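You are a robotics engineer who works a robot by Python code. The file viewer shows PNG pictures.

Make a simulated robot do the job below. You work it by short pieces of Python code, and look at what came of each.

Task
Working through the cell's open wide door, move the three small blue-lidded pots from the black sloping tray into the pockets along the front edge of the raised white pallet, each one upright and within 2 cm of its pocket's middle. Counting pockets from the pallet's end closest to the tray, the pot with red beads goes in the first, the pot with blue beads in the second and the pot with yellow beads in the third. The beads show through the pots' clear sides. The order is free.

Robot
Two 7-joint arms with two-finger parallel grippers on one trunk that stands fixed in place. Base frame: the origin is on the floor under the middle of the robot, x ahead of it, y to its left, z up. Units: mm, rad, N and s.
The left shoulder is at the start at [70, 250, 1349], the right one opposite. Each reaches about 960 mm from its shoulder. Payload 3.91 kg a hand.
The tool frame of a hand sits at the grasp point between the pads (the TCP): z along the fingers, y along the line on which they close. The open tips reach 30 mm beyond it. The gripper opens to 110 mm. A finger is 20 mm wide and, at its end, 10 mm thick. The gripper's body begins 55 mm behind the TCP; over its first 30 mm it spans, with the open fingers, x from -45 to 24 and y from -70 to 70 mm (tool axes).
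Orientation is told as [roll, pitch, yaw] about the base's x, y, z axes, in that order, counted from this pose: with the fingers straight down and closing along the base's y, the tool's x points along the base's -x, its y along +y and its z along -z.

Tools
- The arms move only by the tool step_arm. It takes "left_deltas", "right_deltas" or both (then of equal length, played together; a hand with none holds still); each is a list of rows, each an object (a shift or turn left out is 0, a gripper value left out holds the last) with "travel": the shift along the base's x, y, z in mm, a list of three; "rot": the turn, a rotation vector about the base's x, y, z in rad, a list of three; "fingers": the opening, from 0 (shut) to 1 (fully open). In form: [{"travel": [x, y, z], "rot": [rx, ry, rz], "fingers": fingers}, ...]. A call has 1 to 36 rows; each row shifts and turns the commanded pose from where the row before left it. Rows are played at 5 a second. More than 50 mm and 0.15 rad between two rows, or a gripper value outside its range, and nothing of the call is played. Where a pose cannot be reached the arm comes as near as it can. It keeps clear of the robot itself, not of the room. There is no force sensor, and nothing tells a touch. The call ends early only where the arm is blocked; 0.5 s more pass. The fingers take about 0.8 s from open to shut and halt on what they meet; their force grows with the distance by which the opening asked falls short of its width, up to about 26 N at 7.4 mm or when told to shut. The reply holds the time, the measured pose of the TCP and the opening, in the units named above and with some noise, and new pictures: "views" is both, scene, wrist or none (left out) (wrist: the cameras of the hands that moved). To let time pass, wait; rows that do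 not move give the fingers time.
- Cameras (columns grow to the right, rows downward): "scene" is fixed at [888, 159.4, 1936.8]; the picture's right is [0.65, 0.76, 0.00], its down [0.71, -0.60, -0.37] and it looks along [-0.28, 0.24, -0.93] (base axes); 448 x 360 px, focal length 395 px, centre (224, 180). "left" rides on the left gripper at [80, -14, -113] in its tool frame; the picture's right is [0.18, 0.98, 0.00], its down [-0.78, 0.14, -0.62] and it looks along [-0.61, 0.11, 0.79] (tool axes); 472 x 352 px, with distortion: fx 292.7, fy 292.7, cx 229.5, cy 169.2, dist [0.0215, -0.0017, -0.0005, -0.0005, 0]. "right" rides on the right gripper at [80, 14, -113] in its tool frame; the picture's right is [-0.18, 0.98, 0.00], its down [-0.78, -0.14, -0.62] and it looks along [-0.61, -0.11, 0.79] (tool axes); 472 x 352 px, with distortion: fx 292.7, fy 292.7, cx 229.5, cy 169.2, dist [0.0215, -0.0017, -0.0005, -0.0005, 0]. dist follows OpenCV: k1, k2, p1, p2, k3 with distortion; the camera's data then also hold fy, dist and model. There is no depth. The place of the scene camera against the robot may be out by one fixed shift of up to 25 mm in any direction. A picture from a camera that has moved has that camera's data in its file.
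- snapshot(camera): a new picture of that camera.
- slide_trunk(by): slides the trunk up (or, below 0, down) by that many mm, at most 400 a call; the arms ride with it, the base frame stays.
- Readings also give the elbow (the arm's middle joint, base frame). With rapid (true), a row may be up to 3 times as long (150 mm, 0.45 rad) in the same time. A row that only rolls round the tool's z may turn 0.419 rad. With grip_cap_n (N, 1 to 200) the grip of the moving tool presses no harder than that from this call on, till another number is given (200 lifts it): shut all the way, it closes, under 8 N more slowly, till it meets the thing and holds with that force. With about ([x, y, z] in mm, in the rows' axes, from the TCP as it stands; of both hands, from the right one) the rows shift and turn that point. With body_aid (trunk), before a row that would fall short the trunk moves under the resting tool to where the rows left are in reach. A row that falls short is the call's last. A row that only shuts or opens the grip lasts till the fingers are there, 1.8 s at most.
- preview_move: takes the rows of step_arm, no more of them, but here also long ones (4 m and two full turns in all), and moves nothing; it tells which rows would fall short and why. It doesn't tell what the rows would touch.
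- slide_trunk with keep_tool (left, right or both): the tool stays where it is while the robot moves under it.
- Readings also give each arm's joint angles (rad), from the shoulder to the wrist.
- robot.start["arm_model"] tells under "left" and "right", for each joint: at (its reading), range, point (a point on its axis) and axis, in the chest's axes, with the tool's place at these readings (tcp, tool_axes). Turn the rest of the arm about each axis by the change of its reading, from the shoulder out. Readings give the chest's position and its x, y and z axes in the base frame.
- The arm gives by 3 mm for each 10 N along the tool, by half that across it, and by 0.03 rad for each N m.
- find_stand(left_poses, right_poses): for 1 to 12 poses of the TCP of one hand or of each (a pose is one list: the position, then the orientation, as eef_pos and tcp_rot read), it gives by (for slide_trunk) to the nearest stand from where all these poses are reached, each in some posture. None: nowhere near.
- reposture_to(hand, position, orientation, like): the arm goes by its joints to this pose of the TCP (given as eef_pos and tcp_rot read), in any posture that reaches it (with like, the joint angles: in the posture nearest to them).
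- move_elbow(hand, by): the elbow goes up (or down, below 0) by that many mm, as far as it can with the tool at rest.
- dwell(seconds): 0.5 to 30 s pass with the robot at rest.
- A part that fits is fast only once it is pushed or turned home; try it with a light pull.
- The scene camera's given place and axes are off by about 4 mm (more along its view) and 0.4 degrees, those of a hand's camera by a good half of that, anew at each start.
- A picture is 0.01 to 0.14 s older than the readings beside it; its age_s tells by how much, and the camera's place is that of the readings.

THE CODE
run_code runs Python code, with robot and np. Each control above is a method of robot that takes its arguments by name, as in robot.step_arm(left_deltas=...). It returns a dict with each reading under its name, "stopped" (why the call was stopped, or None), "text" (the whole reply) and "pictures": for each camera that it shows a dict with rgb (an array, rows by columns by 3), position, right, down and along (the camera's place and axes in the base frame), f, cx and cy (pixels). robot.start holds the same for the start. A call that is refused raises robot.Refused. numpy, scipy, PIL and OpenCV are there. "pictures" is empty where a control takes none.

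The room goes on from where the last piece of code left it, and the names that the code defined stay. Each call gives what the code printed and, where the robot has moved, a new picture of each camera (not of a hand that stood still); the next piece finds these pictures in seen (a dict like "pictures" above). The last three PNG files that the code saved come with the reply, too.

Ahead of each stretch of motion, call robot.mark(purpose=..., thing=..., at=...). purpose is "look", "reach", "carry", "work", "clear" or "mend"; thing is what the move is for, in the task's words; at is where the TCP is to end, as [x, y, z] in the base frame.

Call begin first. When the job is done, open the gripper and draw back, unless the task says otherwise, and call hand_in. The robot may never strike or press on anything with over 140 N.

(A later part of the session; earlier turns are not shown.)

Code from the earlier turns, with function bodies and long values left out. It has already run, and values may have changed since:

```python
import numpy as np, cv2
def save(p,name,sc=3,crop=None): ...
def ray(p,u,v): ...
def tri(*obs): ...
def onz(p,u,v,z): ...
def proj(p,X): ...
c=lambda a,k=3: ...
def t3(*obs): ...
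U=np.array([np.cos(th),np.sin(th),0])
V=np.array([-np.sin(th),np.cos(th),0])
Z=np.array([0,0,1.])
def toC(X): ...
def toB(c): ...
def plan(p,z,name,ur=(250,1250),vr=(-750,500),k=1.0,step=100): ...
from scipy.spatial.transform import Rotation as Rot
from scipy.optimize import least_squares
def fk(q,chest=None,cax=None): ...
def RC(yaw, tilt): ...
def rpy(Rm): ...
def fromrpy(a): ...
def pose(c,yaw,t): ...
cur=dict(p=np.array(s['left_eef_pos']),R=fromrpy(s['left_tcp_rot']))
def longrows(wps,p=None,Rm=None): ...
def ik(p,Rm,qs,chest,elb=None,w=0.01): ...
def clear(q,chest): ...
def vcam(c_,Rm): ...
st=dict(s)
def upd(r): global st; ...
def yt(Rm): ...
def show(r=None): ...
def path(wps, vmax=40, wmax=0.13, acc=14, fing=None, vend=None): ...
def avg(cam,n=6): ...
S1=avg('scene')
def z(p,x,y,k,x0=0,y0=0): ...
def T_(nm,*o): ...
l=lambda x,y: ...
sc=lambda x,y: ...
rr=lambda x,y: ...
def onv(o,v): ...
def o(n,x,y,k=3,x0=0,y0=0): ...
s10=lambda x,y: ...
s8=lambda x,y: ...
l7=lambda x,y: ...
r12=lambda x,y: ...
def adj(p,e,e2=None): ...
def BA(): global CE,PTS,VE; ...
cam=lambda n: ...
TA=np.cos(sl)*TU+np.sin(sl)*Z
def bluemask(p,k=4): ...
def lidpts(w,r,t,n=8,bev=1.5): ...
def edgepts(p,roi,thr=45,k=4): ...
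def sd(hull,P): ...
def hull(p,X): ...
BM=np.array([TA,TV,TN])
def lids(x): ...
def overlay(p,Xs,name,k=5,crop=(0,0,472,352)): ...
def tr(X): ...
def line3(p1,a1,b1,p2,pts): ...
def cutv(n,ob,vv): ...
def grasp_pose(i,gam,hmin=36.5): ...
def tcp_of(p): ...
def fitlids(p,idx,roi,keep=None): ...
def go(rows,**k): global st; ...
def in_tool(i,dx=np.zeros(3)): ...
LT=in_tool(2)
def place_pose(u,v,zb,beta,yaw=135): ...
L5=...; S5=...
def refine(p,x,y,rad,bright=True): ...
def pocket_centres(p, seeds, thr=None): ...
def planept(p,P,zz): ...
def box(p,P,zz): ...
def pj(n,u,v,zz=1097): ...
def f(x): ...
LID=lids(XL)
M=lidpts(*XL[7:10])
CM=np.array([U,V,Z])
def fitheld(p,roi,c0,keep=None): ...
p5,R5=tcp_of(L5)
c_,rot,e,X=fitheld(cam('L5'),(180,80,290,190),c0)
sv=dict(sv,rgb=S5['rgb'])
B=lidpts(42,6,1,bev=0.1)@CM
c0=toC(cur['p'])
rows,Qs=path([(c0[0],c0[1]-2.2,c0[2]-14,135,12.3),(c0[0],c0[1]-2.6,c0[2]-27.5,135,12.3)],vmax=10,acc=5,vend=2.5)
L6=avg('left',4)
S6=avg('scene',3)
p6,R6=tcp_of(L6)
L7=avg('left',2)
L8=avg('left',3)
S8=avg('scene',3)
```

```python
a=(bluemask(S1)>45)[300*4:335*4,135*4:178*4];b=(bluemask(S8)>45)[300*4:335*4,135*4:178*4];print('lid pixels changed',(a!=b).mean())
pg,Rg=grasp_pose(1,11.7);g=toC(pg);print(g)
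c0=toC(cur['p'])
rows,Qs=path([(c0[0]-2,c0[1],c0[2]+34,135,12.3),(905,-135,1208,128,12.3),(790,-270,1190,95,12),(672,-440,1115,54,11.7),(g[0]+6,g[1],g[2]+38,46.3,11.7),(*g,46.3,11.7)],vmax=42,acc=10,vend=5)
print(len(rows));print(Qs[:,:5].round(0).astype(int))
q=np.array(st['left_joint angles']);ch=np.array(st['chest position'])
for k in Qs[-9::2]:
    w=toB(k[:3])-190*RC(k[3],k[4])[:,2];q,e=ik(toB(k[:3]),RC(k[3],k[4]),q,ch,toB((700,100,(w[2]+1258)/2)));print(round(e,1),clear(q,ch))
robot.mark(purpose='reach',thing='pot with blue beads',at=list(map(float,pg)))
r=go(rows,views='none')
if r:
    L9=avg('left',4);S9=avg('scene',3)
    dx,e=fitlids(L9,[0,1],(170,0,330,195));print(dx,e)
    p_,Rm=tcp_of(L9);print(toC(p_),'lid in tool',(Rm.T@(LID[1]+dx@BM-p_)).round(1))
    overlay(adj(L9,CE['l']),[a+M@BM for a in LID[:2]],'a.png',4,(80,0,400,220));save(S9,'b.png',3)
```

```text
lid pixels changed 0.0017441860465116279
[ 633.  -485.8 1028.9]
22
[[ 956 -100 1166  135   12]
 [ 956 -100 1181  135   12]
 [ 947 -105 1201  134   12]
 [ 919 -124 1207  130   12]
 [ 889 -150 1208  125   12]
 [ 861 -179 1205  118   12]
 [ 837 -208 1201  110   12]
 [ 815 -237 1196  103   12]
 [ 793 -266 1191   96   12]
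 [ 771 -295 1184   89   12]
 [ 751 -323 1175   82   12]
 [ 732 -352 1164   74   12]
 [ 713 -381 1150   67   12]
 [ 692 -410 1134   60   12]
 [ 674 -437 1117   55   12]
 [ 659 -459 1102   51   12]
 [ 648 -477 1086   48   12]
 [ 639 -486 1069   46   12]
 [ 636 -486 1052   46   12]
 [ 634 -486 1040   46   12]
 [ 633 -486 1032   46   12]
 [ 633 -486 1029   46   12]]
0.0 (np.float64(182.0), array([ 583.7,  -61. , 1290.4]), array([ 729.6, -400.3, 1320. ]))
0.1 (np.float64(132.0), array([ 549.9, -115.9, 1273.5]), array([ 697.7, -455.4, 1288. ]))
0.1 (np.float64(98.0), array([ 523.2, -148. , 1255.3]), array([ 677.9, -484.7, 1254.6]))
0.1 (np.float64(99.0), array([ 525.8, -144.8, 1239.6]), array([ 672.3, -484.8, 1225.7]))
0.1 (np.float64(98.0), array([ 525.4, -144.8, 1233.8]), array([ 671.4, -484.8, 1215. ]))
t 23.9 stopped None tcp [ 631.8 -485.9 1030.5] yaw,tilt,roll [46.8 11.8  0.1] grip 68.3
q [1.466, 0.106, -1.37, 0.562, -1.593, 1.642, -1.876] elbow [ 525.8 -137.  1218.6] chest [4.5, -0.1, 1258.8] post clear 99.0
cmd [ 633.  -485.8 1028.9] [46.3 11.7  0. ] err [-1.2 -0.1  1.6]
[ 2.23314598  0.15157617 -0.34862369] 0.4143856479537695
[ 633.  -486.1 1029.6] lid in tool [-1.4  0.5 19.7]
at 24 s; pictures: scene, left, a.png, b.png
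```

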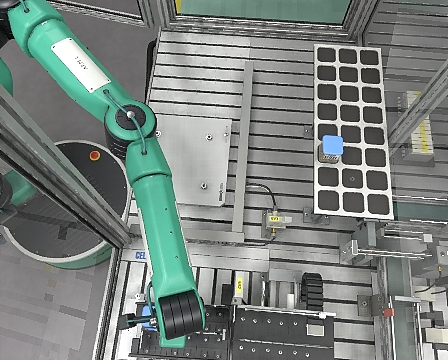

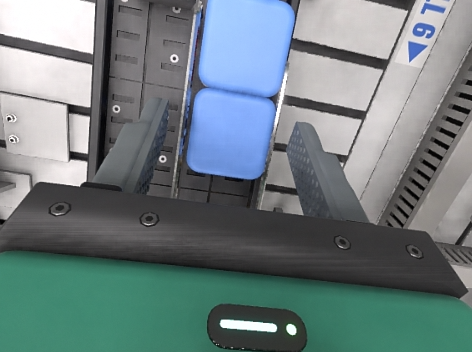

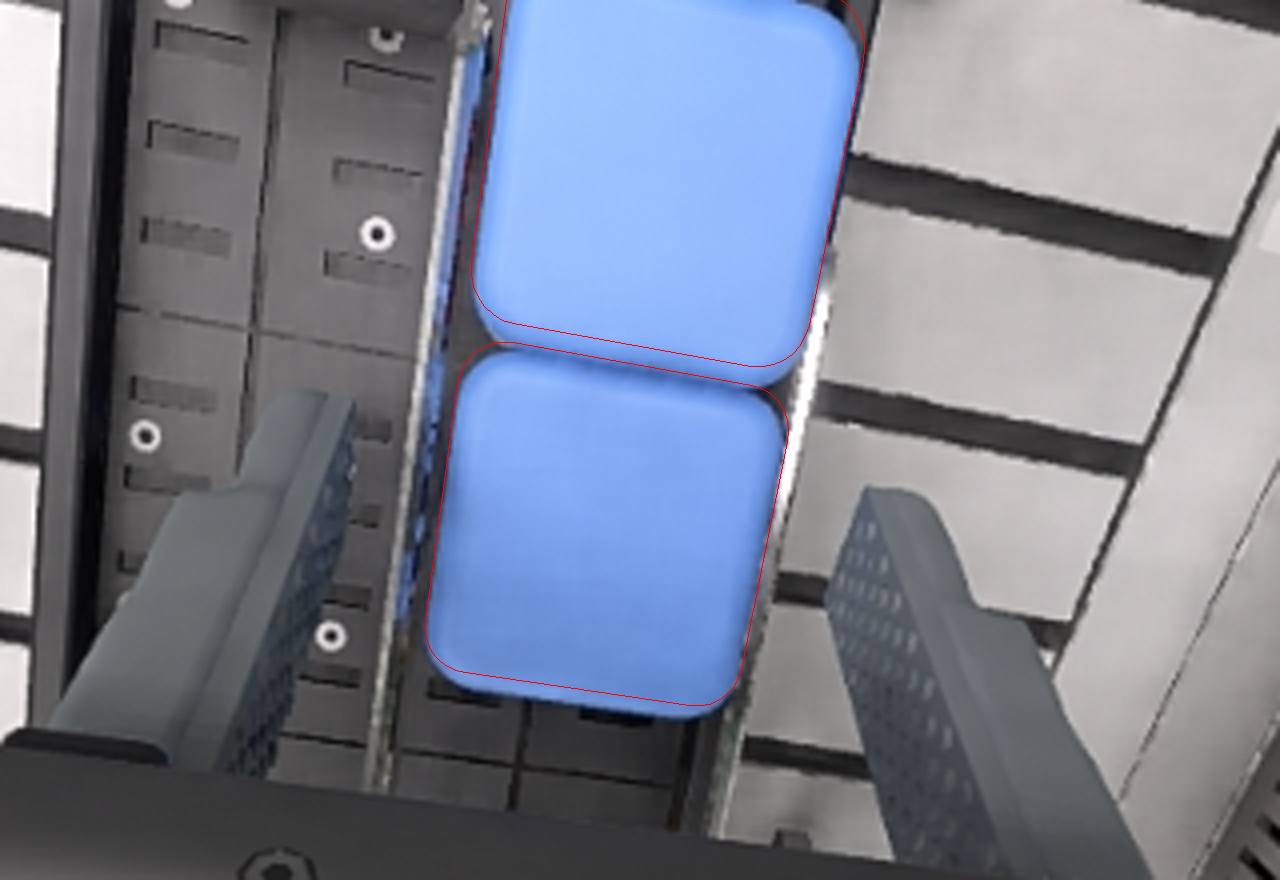

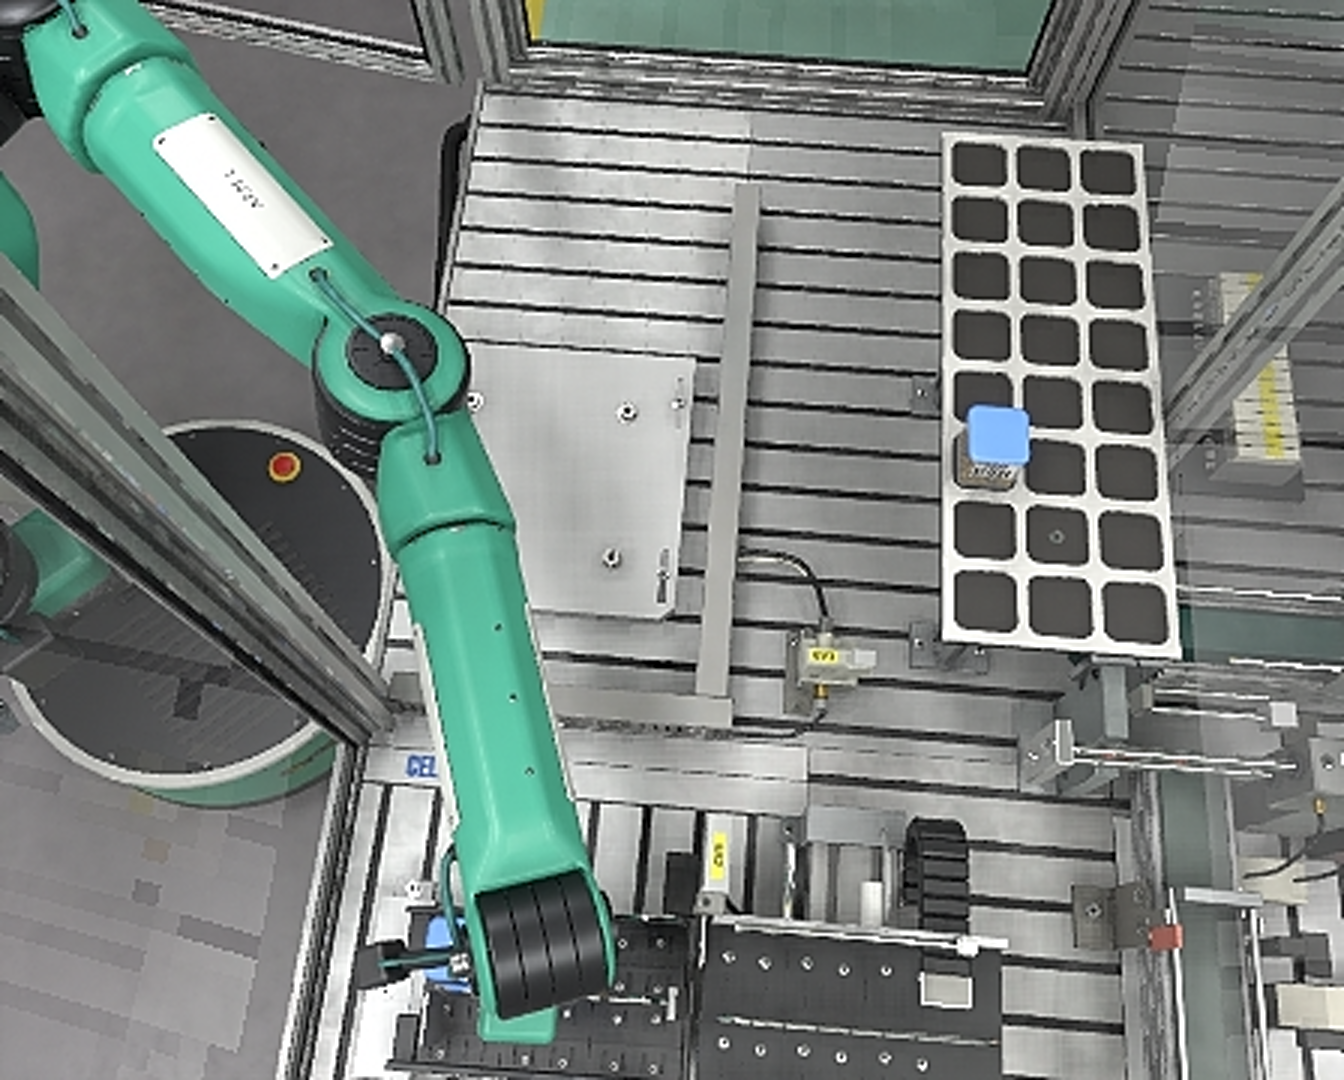

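```python
r=go([{'fingers':0.0}],views='none')
L10=avg('left',3)
dx,e=fitlids(L10,[0,1],(170,0,330,195));print(dx,e)
p_,Rm=tcp_of(L10);LT=Rm.T@(LID[1]+dx@BM-p_);print(toC(p_),'lid in tool',LT.round(1))
save(L10,'a.png',4,(80,0,400,220))
```

```text
t 25.4 stopped None tcp [ 632.1 -485.7 1030.8] yaw,tilt,roll [46.3 11.6  0. ] grip 43.5
q [1.466, 0.108, -1.372, 0.569, -1.595, 1.641, -1.878] elbow [ 525.2 -136.8 1219.1] chest [4.7, -0.0, 1258.8] post clear 99.0
cmd [ 633.  -485.8 1028.9] [46.3 11.7  0. ] err [-0.9  0.1  1.9]
[ 2.12505315  1.00629452 -0.61940903] 0.6065953885191974
[ 633.1 -485.2 1029.8] lid in tool [-1.2  0.4 20.2]
at 25 s; pictures: scene, left, a.png
```

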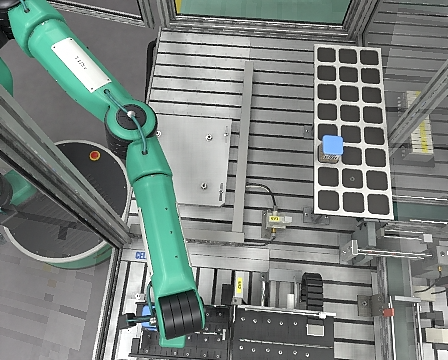

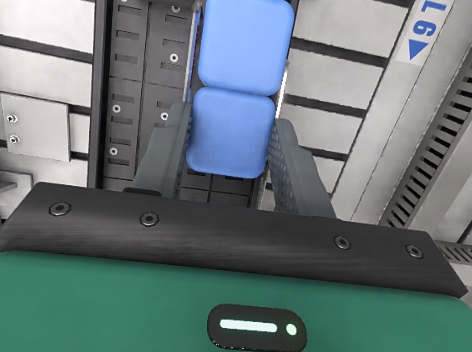

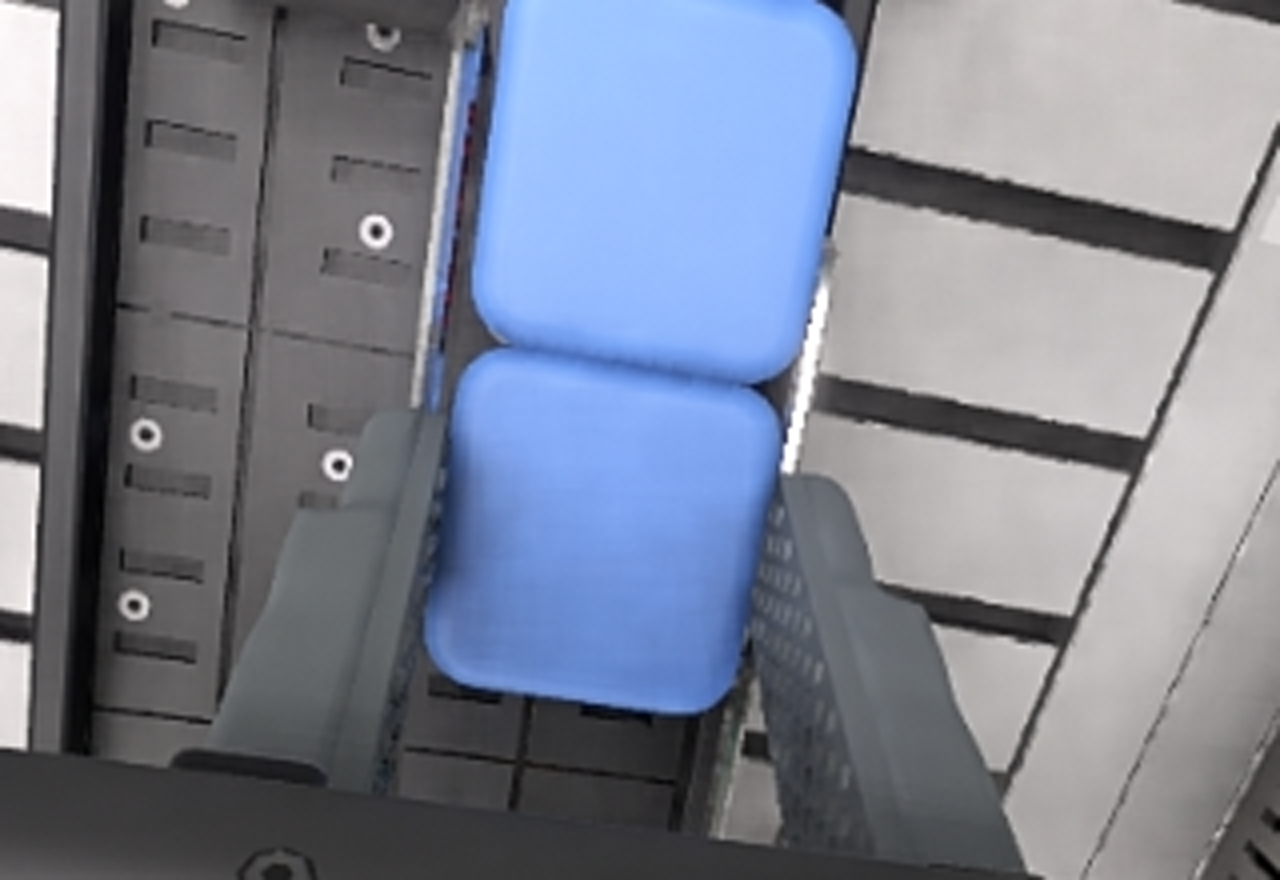

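```python
LT=np.array([-1.2,0.6,19.6])
PK={1:(956.6,-216.4),2:(956.7,-160.1),3:(956.8,-103.7)}
pp,Rp=place_pose(*PK[2],1097,24);ph=toC(place_pose(*PK[2],1117,24)[0]);print(toC(pp),ph)
robot.mark(purpose='carry',thing='pot with blue beads',at=list(map(float,pp)))
c0=toC(cur['p'])
rows,Qs=path([(c0[0],c0[1],c0[2]+45,46.3,11.7),(660,-445,1140,54,15),(800,-280,1205,100,24),(915,-175,1202,131,24),(ph[0],ph[1]-.5,ph[2],135,24)],vmax=40,acc=10)
print(len(rows))
r=go(rows,views='none')
def look_pocket(p,k,zz=1101.5):
    pc=adj(p,CE['l']);u0,v0=PK[k]
    plan(pc,zz,'b.png',ur=(910,1050),vr=(int(v0)-70,int(v0)+70),k=7,step=20)
    p_,Rm=tcp_of(p);c_=p_+Rm@LT;print('tcp',toC(p_),np.round(yt(Rm),2),'lid',toC(c_))
    overlay(pc,[c_+M@CM,c_+B-[0,0,49.5]],'a.png',7,(160,50,310,200))
if r:
    L11=avg('left',4);S11=avg('scene',3);look_pocket(L11,2);save(S11,'c.png',10,(300,125,385,210))
```

```text
[ 957.3 -153.2 1165.9] [ 957.3 -153.2 1185.9]
20
t 30.5 stopped None tcp [ 956.3 -152.2 1187.8] yaw,tilt,roll [134.8  23.7  -0.2] grip 43.5
q [1.639, 0.726, -1.204, 0.476, -1.559, 1.585, -1.026] elbow [ 621.8   85.5 1288.2] chest [5.9, 1.4, 1258.6] post clear 400.0
cmd [ 957.3 -153.7 1185.9] [135.  24.   0.] err [-1.   1.5  1.9]
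tcp [ 958.5 -151.3 1186.7] [134.84  23.74  -0.36] lid [ 958.  -158.1 1168.2]
at 31 s; pictures: scene, left, b.png, a.png, c.png
```

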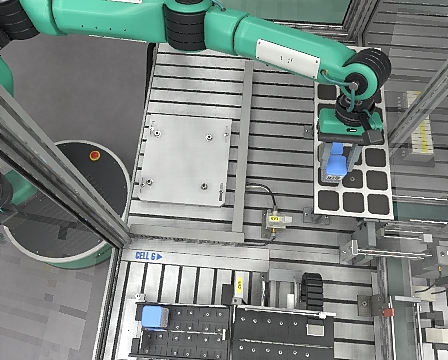

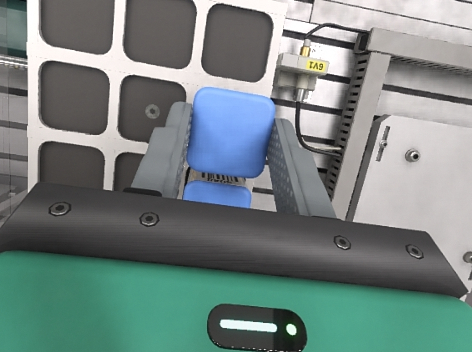

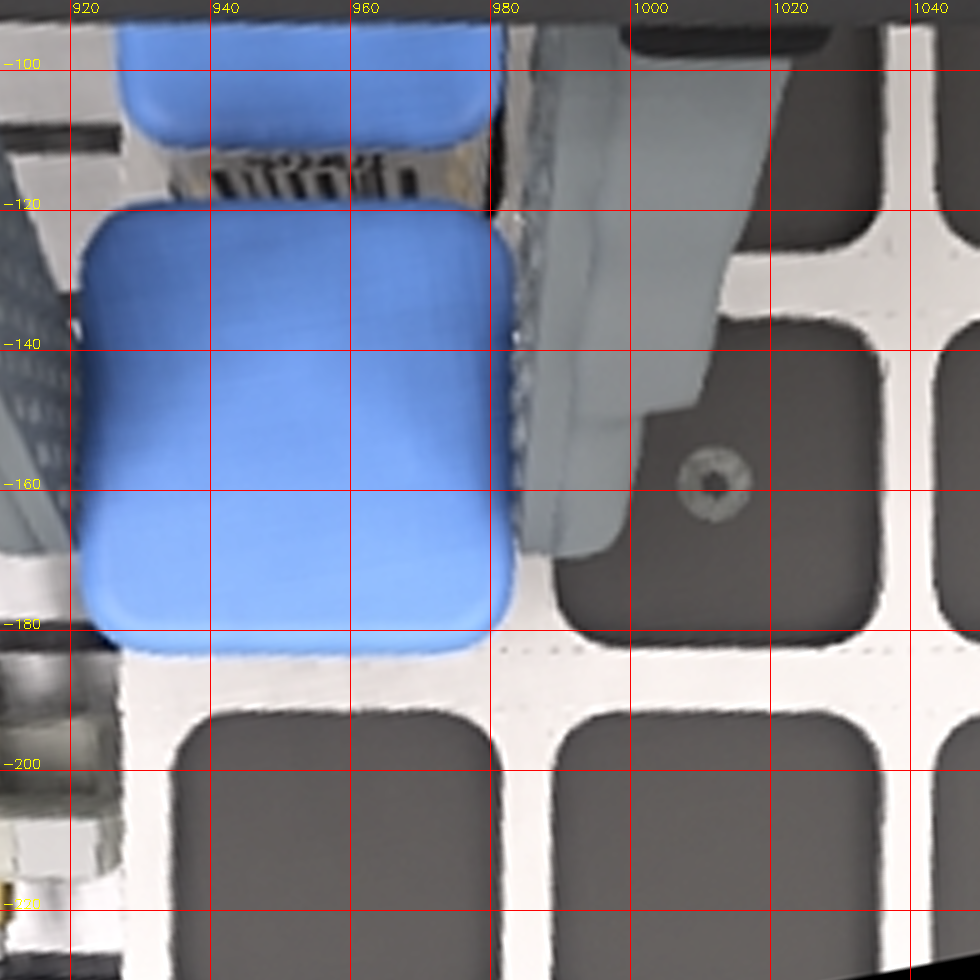

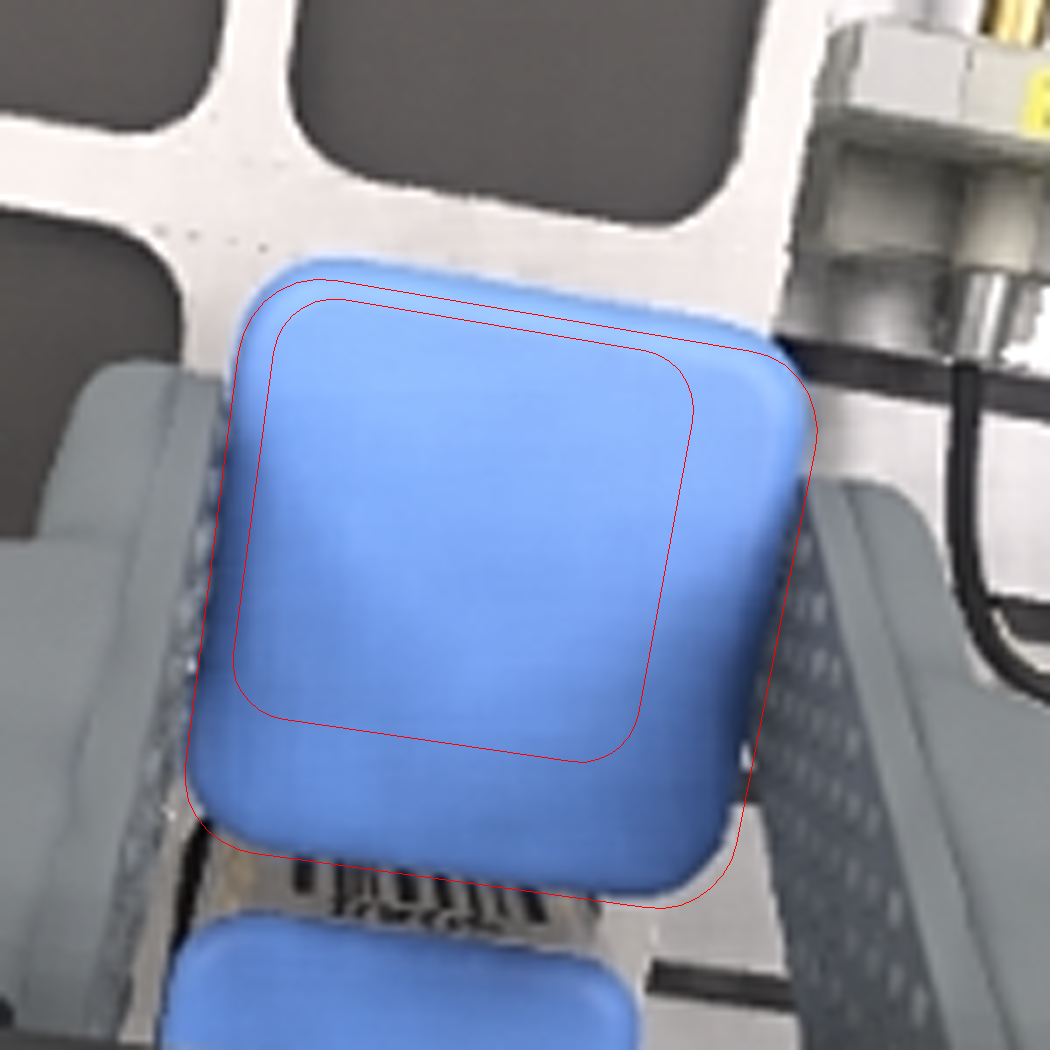

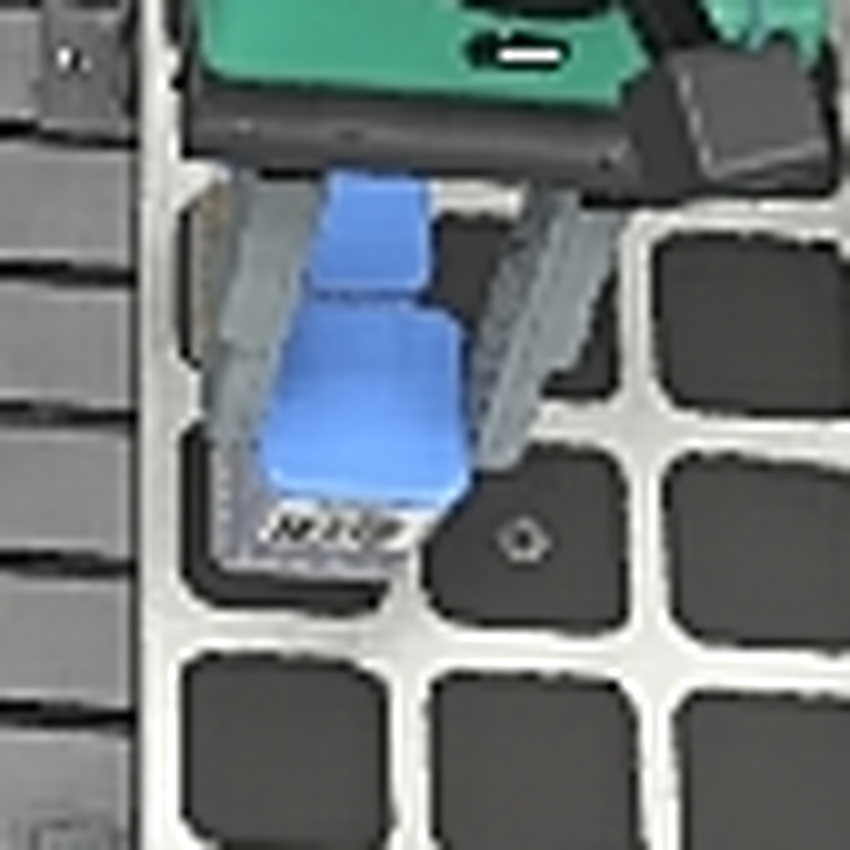

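```python
sv=dict(cam('S'),rgb=S11['rgb'])
c_=toB((957.2,-160.3,1168.2))
overlay(sv,[c_+M@CM,c_+B-[0,0,49.5]],'a.png',14,(305,135,370,200))
sv=dict(cam('S'),rgb=S5['rgb']);c_=toB((956.7,-100.9,1174))
overlay(sv,[c_+M@CM,c_+B-[0,0,49.5]],'b.png',14,(305,110,370,175))
```

```text
at 31 s; pictures: a.png, b.png
```

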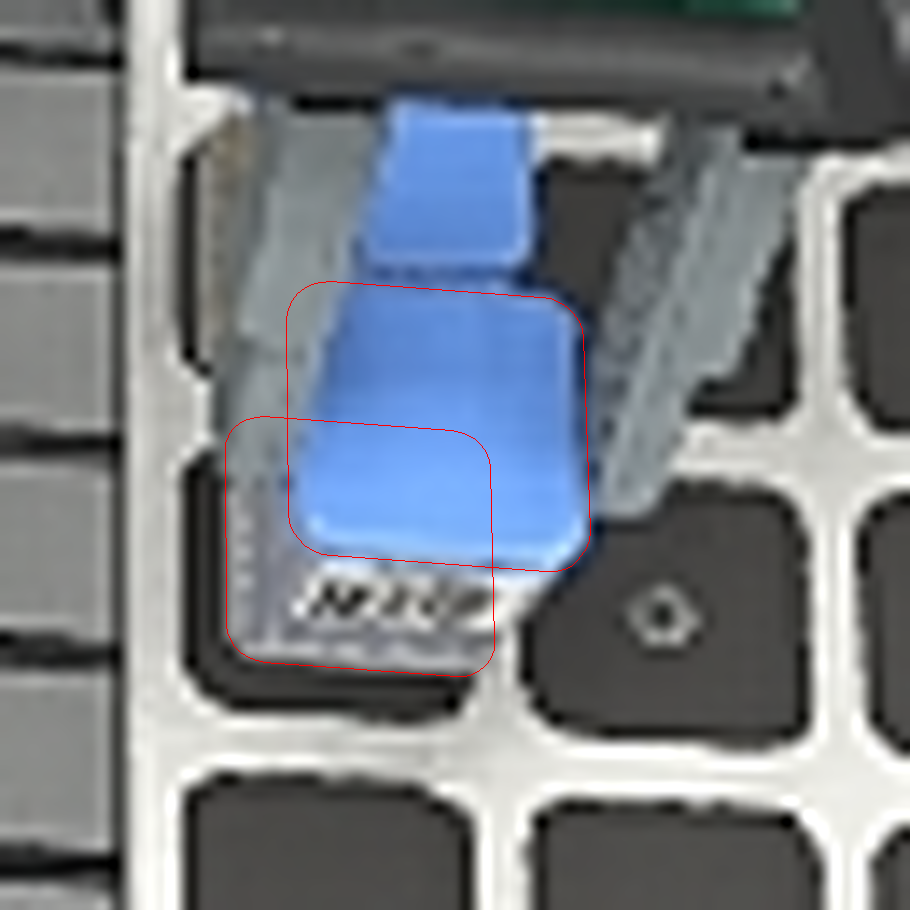

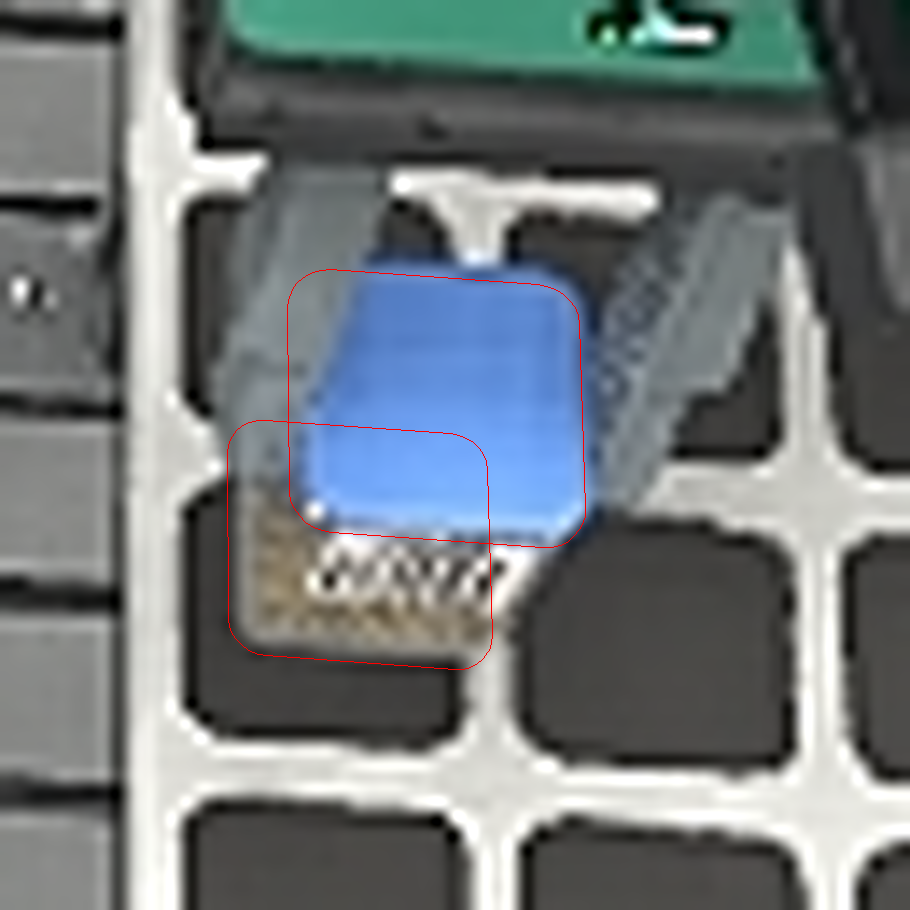

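```python
c0=toC(cur['p'])
rows,Qs=path([(c0[0]-.2,c0[1],c0[2]-21,135,24)],vmax=10,acc=5,vend=2.5)
r=go(rows,views='none')
L12=avg('left',3);S12=avg('scene',3);look_pocket(L12,2);save(S12,'c.png',14,(305,135,370,200))
for p in (L11,L12):
    P=edgepts(p,(180,80,290,179));print(P.min(0),P.max(0))
```

```text
t 32.0 stopped None tcp [ 956.9 -152.2 1166.6] yaw,tilt,roll [ 1.348e+02  2.370e+01 -1.000e-01] grip 43.5
q [1.606, 0.733, -1.201, 0.489, -1.552, 1.559, -1.03] elbow [ 624.2   88.  1277.6] chest [5.7, 1.4, 1258.6] post clear 402.0
cmd [ 957.1 -153.7 1164.9] [135.  24.   0.] err [-0.2  1.5  1.7]
tcp [ 958.4 -152.6 1164.9] [134.71  23.81  -0.35] lid [ 957.9 -159.4 1146.5]
[186.125  86.125] [275.125 176.875]
[186.125  86.125] [275.125 176.875]
at 32 s; pictures: scene, left, b.png, a.png, c.png
```

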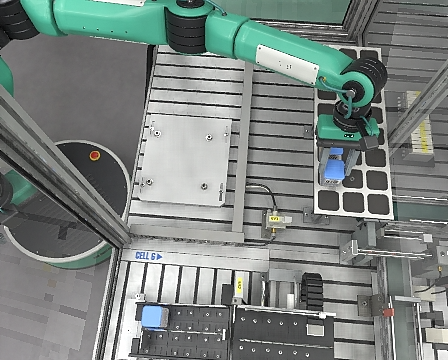

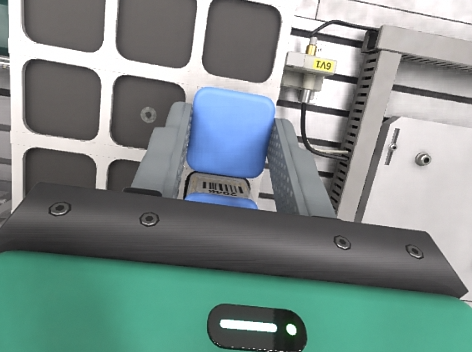

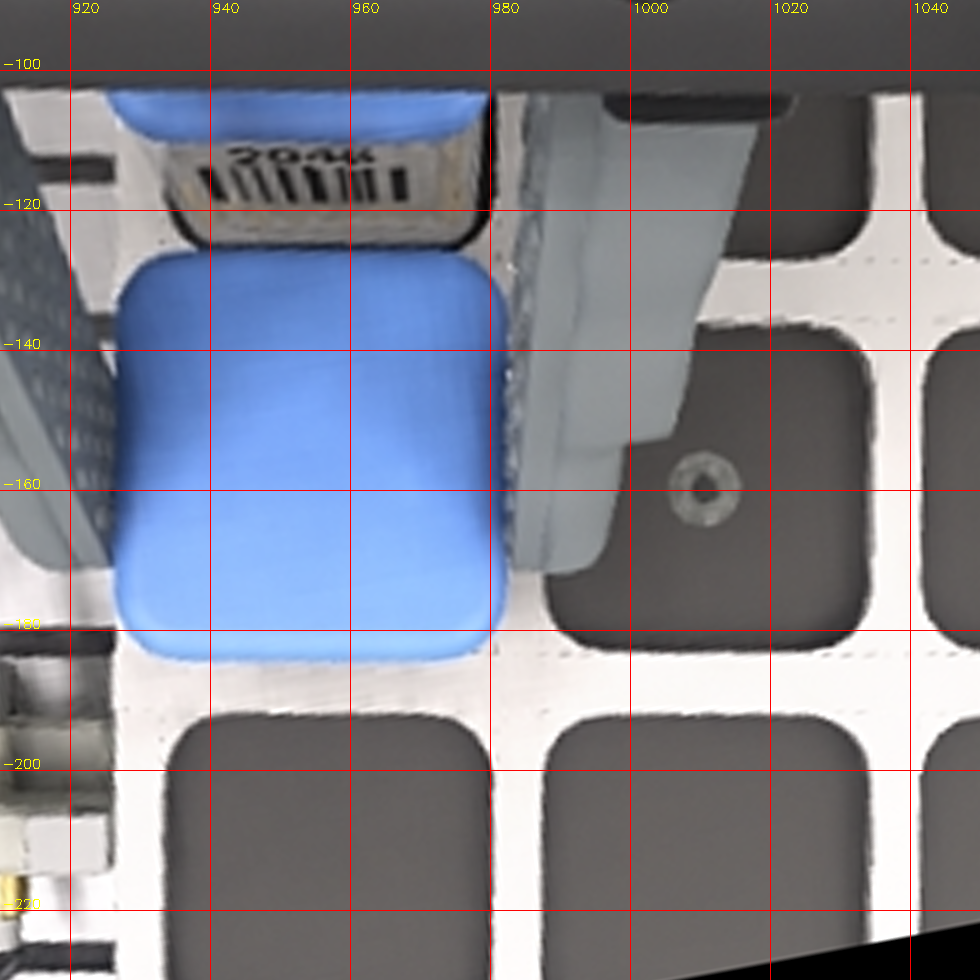

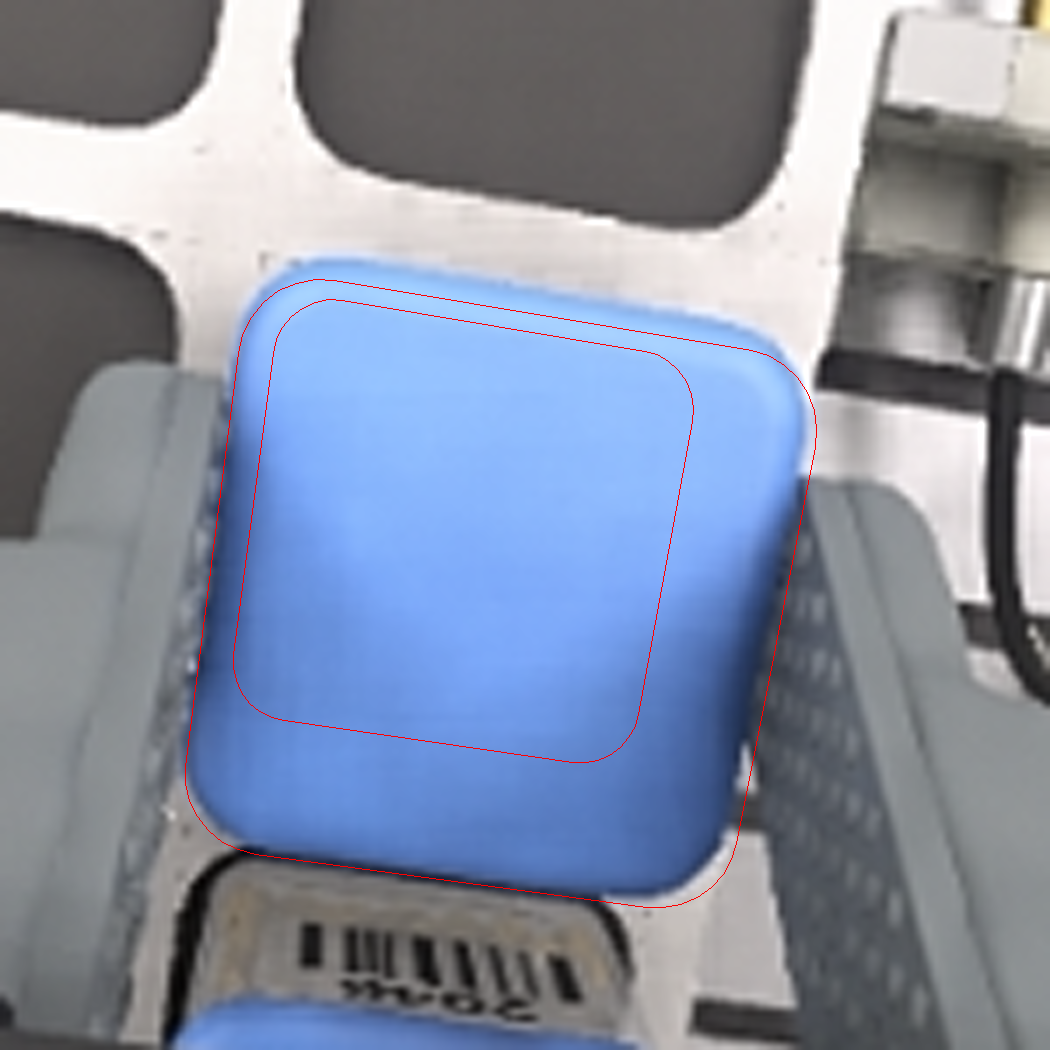

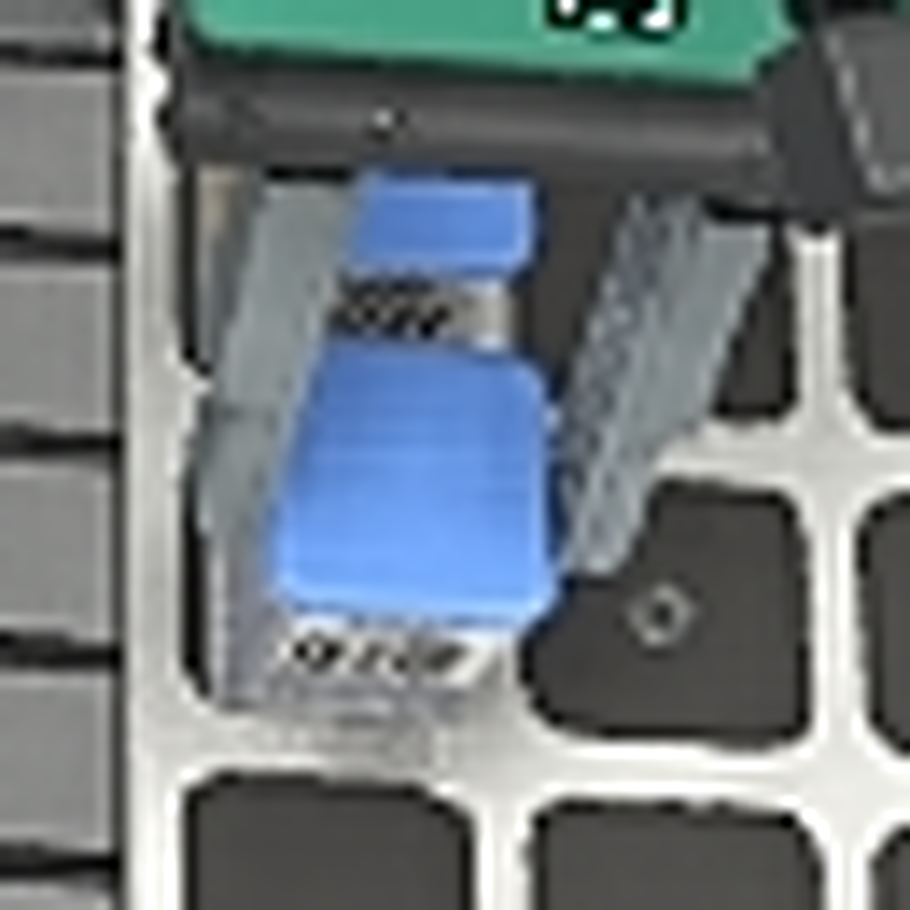

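```python
robot.mark(purpose='clear',thing='pot with blue beads',at=list(map(float,cur['p']+[0,0,35])))
r=go([{'fingers':0.62}],views='none')
L13=avg('left',3);S13=avg('scene',4);look_pocket(L13,2)
sv=dict(cam('S'),rgb=S13['rgb'])
cs=[toB((*PK[k],1147.3)) for k in (2,3)]
overlay(sv,[c_+M@CM for c_ in cs]+[c_+B-[0,0,49.5] for c_ in cs],'c.png',14,(305,135,370,200))
for p in (L12,L13):
    P=edgepts(p,(180,80,290,181));print(P.min(0),P.max(0))
```

```text
t 32.5 stopped None tcp [ 956.5 -151.3 1165.5] yaw,tilt,roll [1.347e+02 2.370e+01 1.000e-01] grip 68.1
q [1.604, 0.733, -1.201, 0.487, -1.552, 1.559, -1.03] elbow [ 624.2   88.  1277.6] chest [5.9, 1.5, 1258.5] post clear 402.0
cmd [ 957.1 -153.7 1164.9] [135.  24.   0.] err [-0.6  2.4  0.6]
tcp [ 958.3 -152.1 1164.3] [134.87  23.78  -0.14] lid [ 957.8 -158.9 1145.9]
[186.125  86.125] [275.125 177.125]
[186.125  85.625] [275.625 177.625]
at 33 s; pictures: scene, left, b.png, a.png, c.png
```

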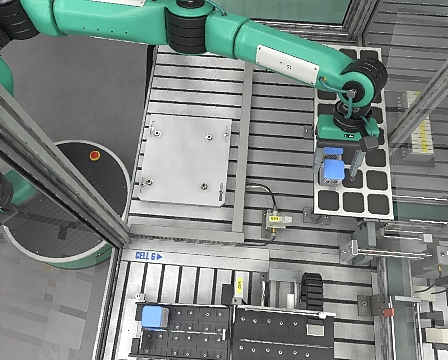

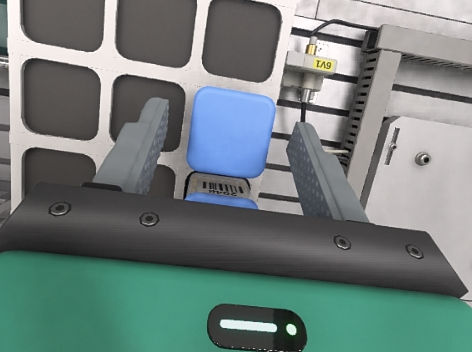

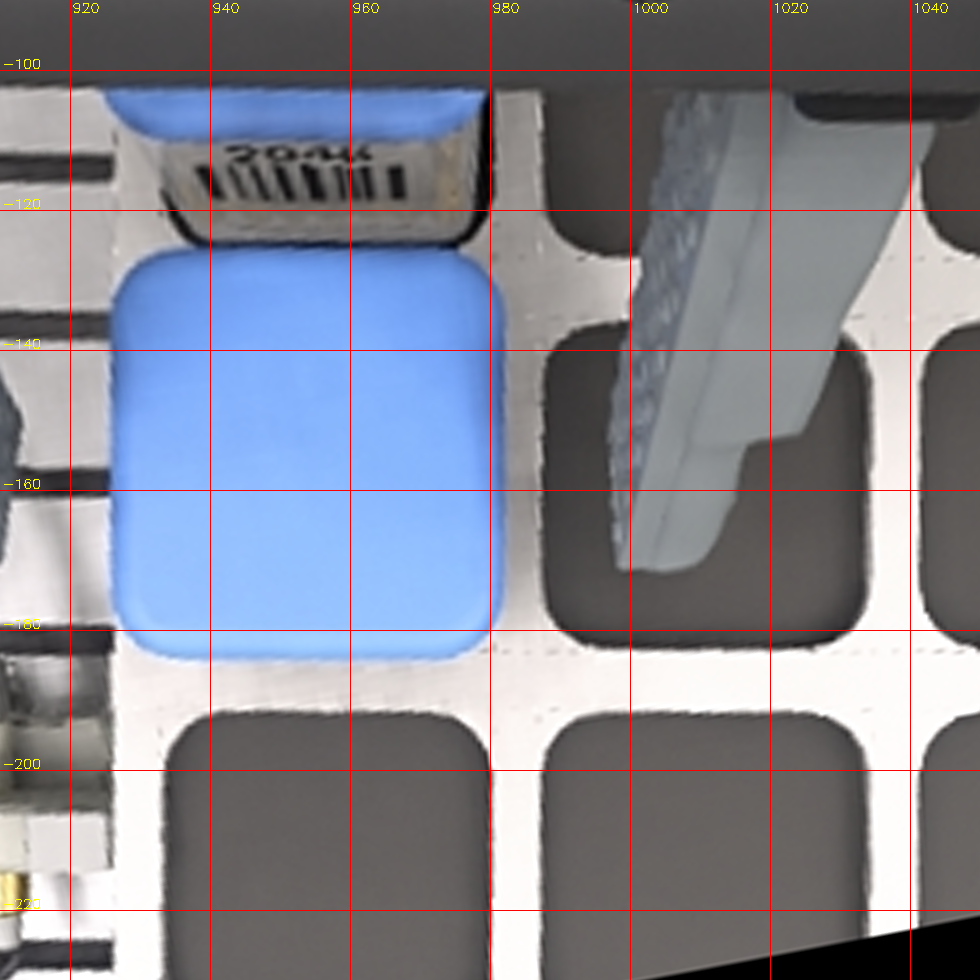

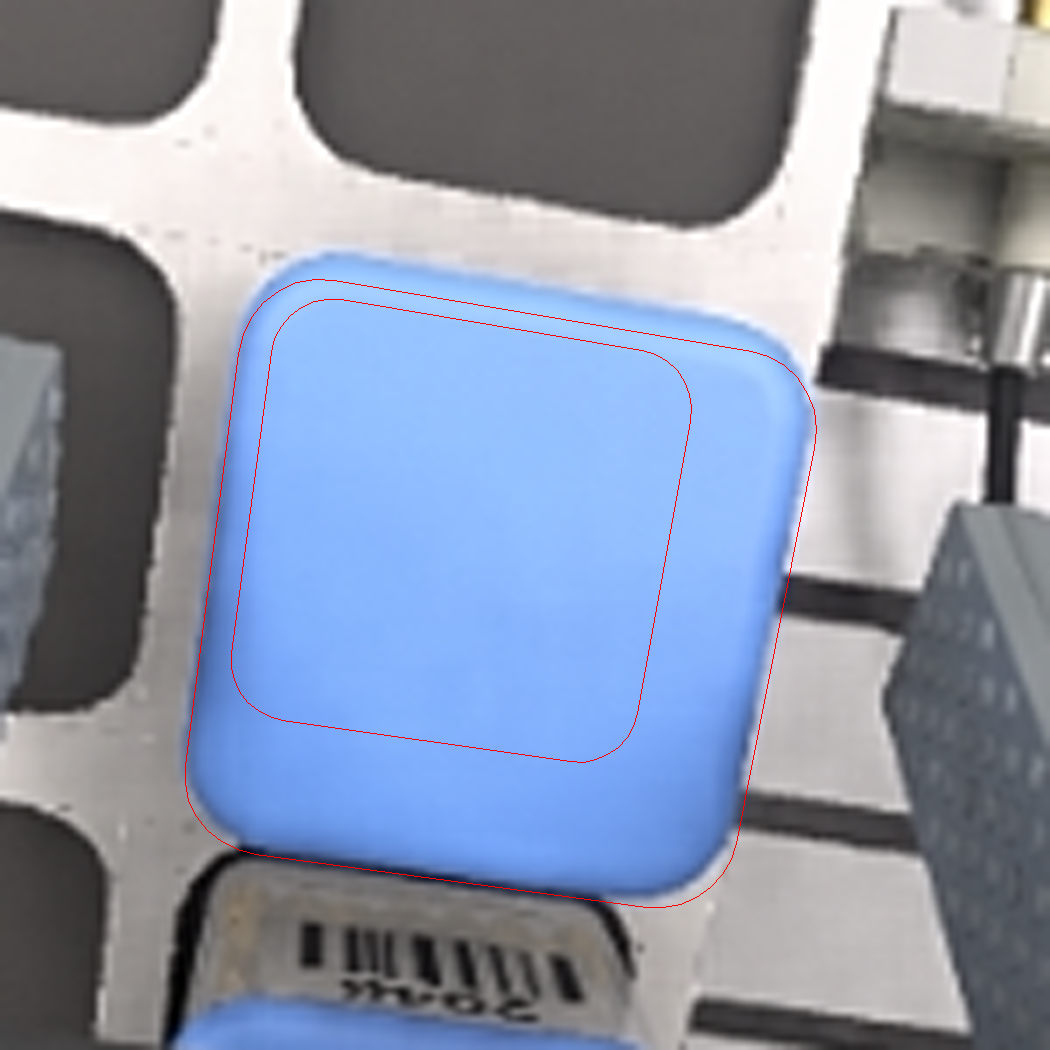

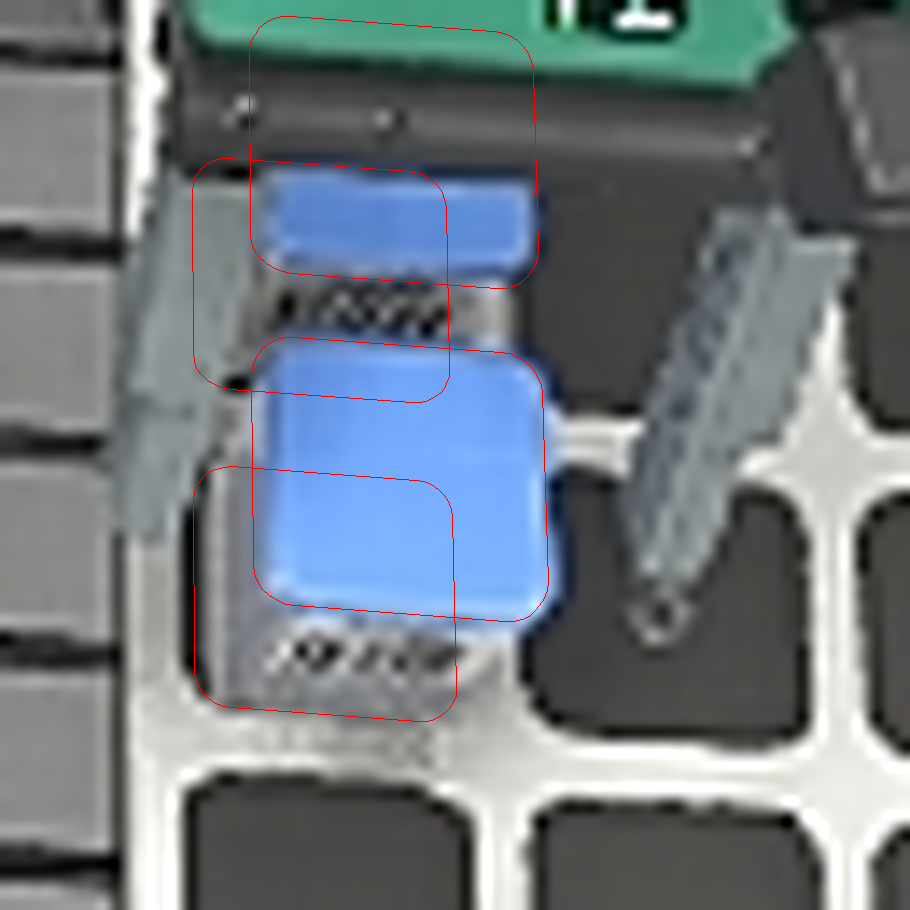

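```python
a=(bluemask(S1)>45)[300*4:335*4,135*4:158*4];b=(bluemask(S13)>45)[300*4:335*4,135*4:158*4];print('lid pixels changed',(a!=b).mean())
pg,Rg=grasp_pose(0,23.7,hmin=36);pg=pg+1.0*TA-0.7*Z;g=toC(pg);print(g)
c0=toC(cur['p'])
rows,Qs=path([(c0[0]-2,c0[1],c0[2]+34,135,24),(905,-185,1206,128,24),(780,-290,1185,95,24),(640,-440,1105,54,23.7),(g[0]+8,g[1],g[2]+38,46.3,23.7),(*g,46.3,23.7)],vmax=42,acc=10,vend=5)
print(len(rows))
q=np.array(st['left_joint angles']);ch=np.array(st['chest position']);ok=True
for k in Qs[-9::2]:
    w=toB(k[:3])-190*RC(k[3],k[4])[:,2];q,e=ik(toB(k[:3]),RC(k[3],k[4]),q,ch,toB((700,100,(w[2]+1258)/2-15)));cl=clear(q,ch);print(round(e,1),cl);ok&=cl[0]>80
robot.mark(purpose='reach',thing='pot with red beads',at=list(map(float,pg)))
r=go(rows,views='none') if ok else None
if r:
    L14=avg('left',4);S14=avg('scene',4)
    dx,e=fitlids(L14,[0],(170,82,330,195));print(dx,e)
    p_,Rm=tcp_of(L14);print(toC(p_),'lid in tool',(Rm.T@(LID[0]+dx@BM-p_)).round(1))
    overlay(adj(L14,CE['l']),[a+M@BM for a in LID[:1]],'a.png',4,(80,0,400,220));save(S14,'b.png',3)
```

```text
lid pixels changed 0.0017857142857142857
[ 592.6 -487.1 1017.5]
22
0.0 (np.float64(186.0), array([ 586.1,  -58.9, 1271.7]), array([ 734.9, -397.3, 1296.2]))
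0.1 (np.float64(133.0), array([ 551.1, -115.2, 1256.2]), array([ 699.5, -454.6, 1263.8]))
0.1 (np.float64(97.0), array([ 522.5, -148.7, 1239.4]), array([ 677.3, -485.1, 1230.8]))
0.1 (np.float64(97.0), array([ 524.3, -145.4, 1223.6]), array([ 670.2, -485.2, 1202.2]))
0.1 (np.float64(96.0), array([ 523.5, -145.4, 1217.8]), array([ 668.8, -485.2, 1191.5]))
t 37.9 stopped None tcp [ 593.1 -485.6 1019.3] yaw,tilt,roll [46.4 23.7  0.2] grip 68.1
q [1.417, 0.096, -1.299, 0.555, -1.478, 1.702, -1.871] elbow [ 519.8 -135.7 1200.1] chest [6.2, 1.2, 1258.5] post clear 97.0
cmd [ 592.6 -487.1 1017.5] [46.3 23.7  0. ] err [0.5 1.5 1.8]
[ 1.58590147 -0.31343982  2.07081929] 0.8424147588497184
[ 591.8 -487.3 1019.3] lid in tool [ 1.1 -0.1 19.2]
at 38 s; pictures: scene, left, a.png, b.png
```

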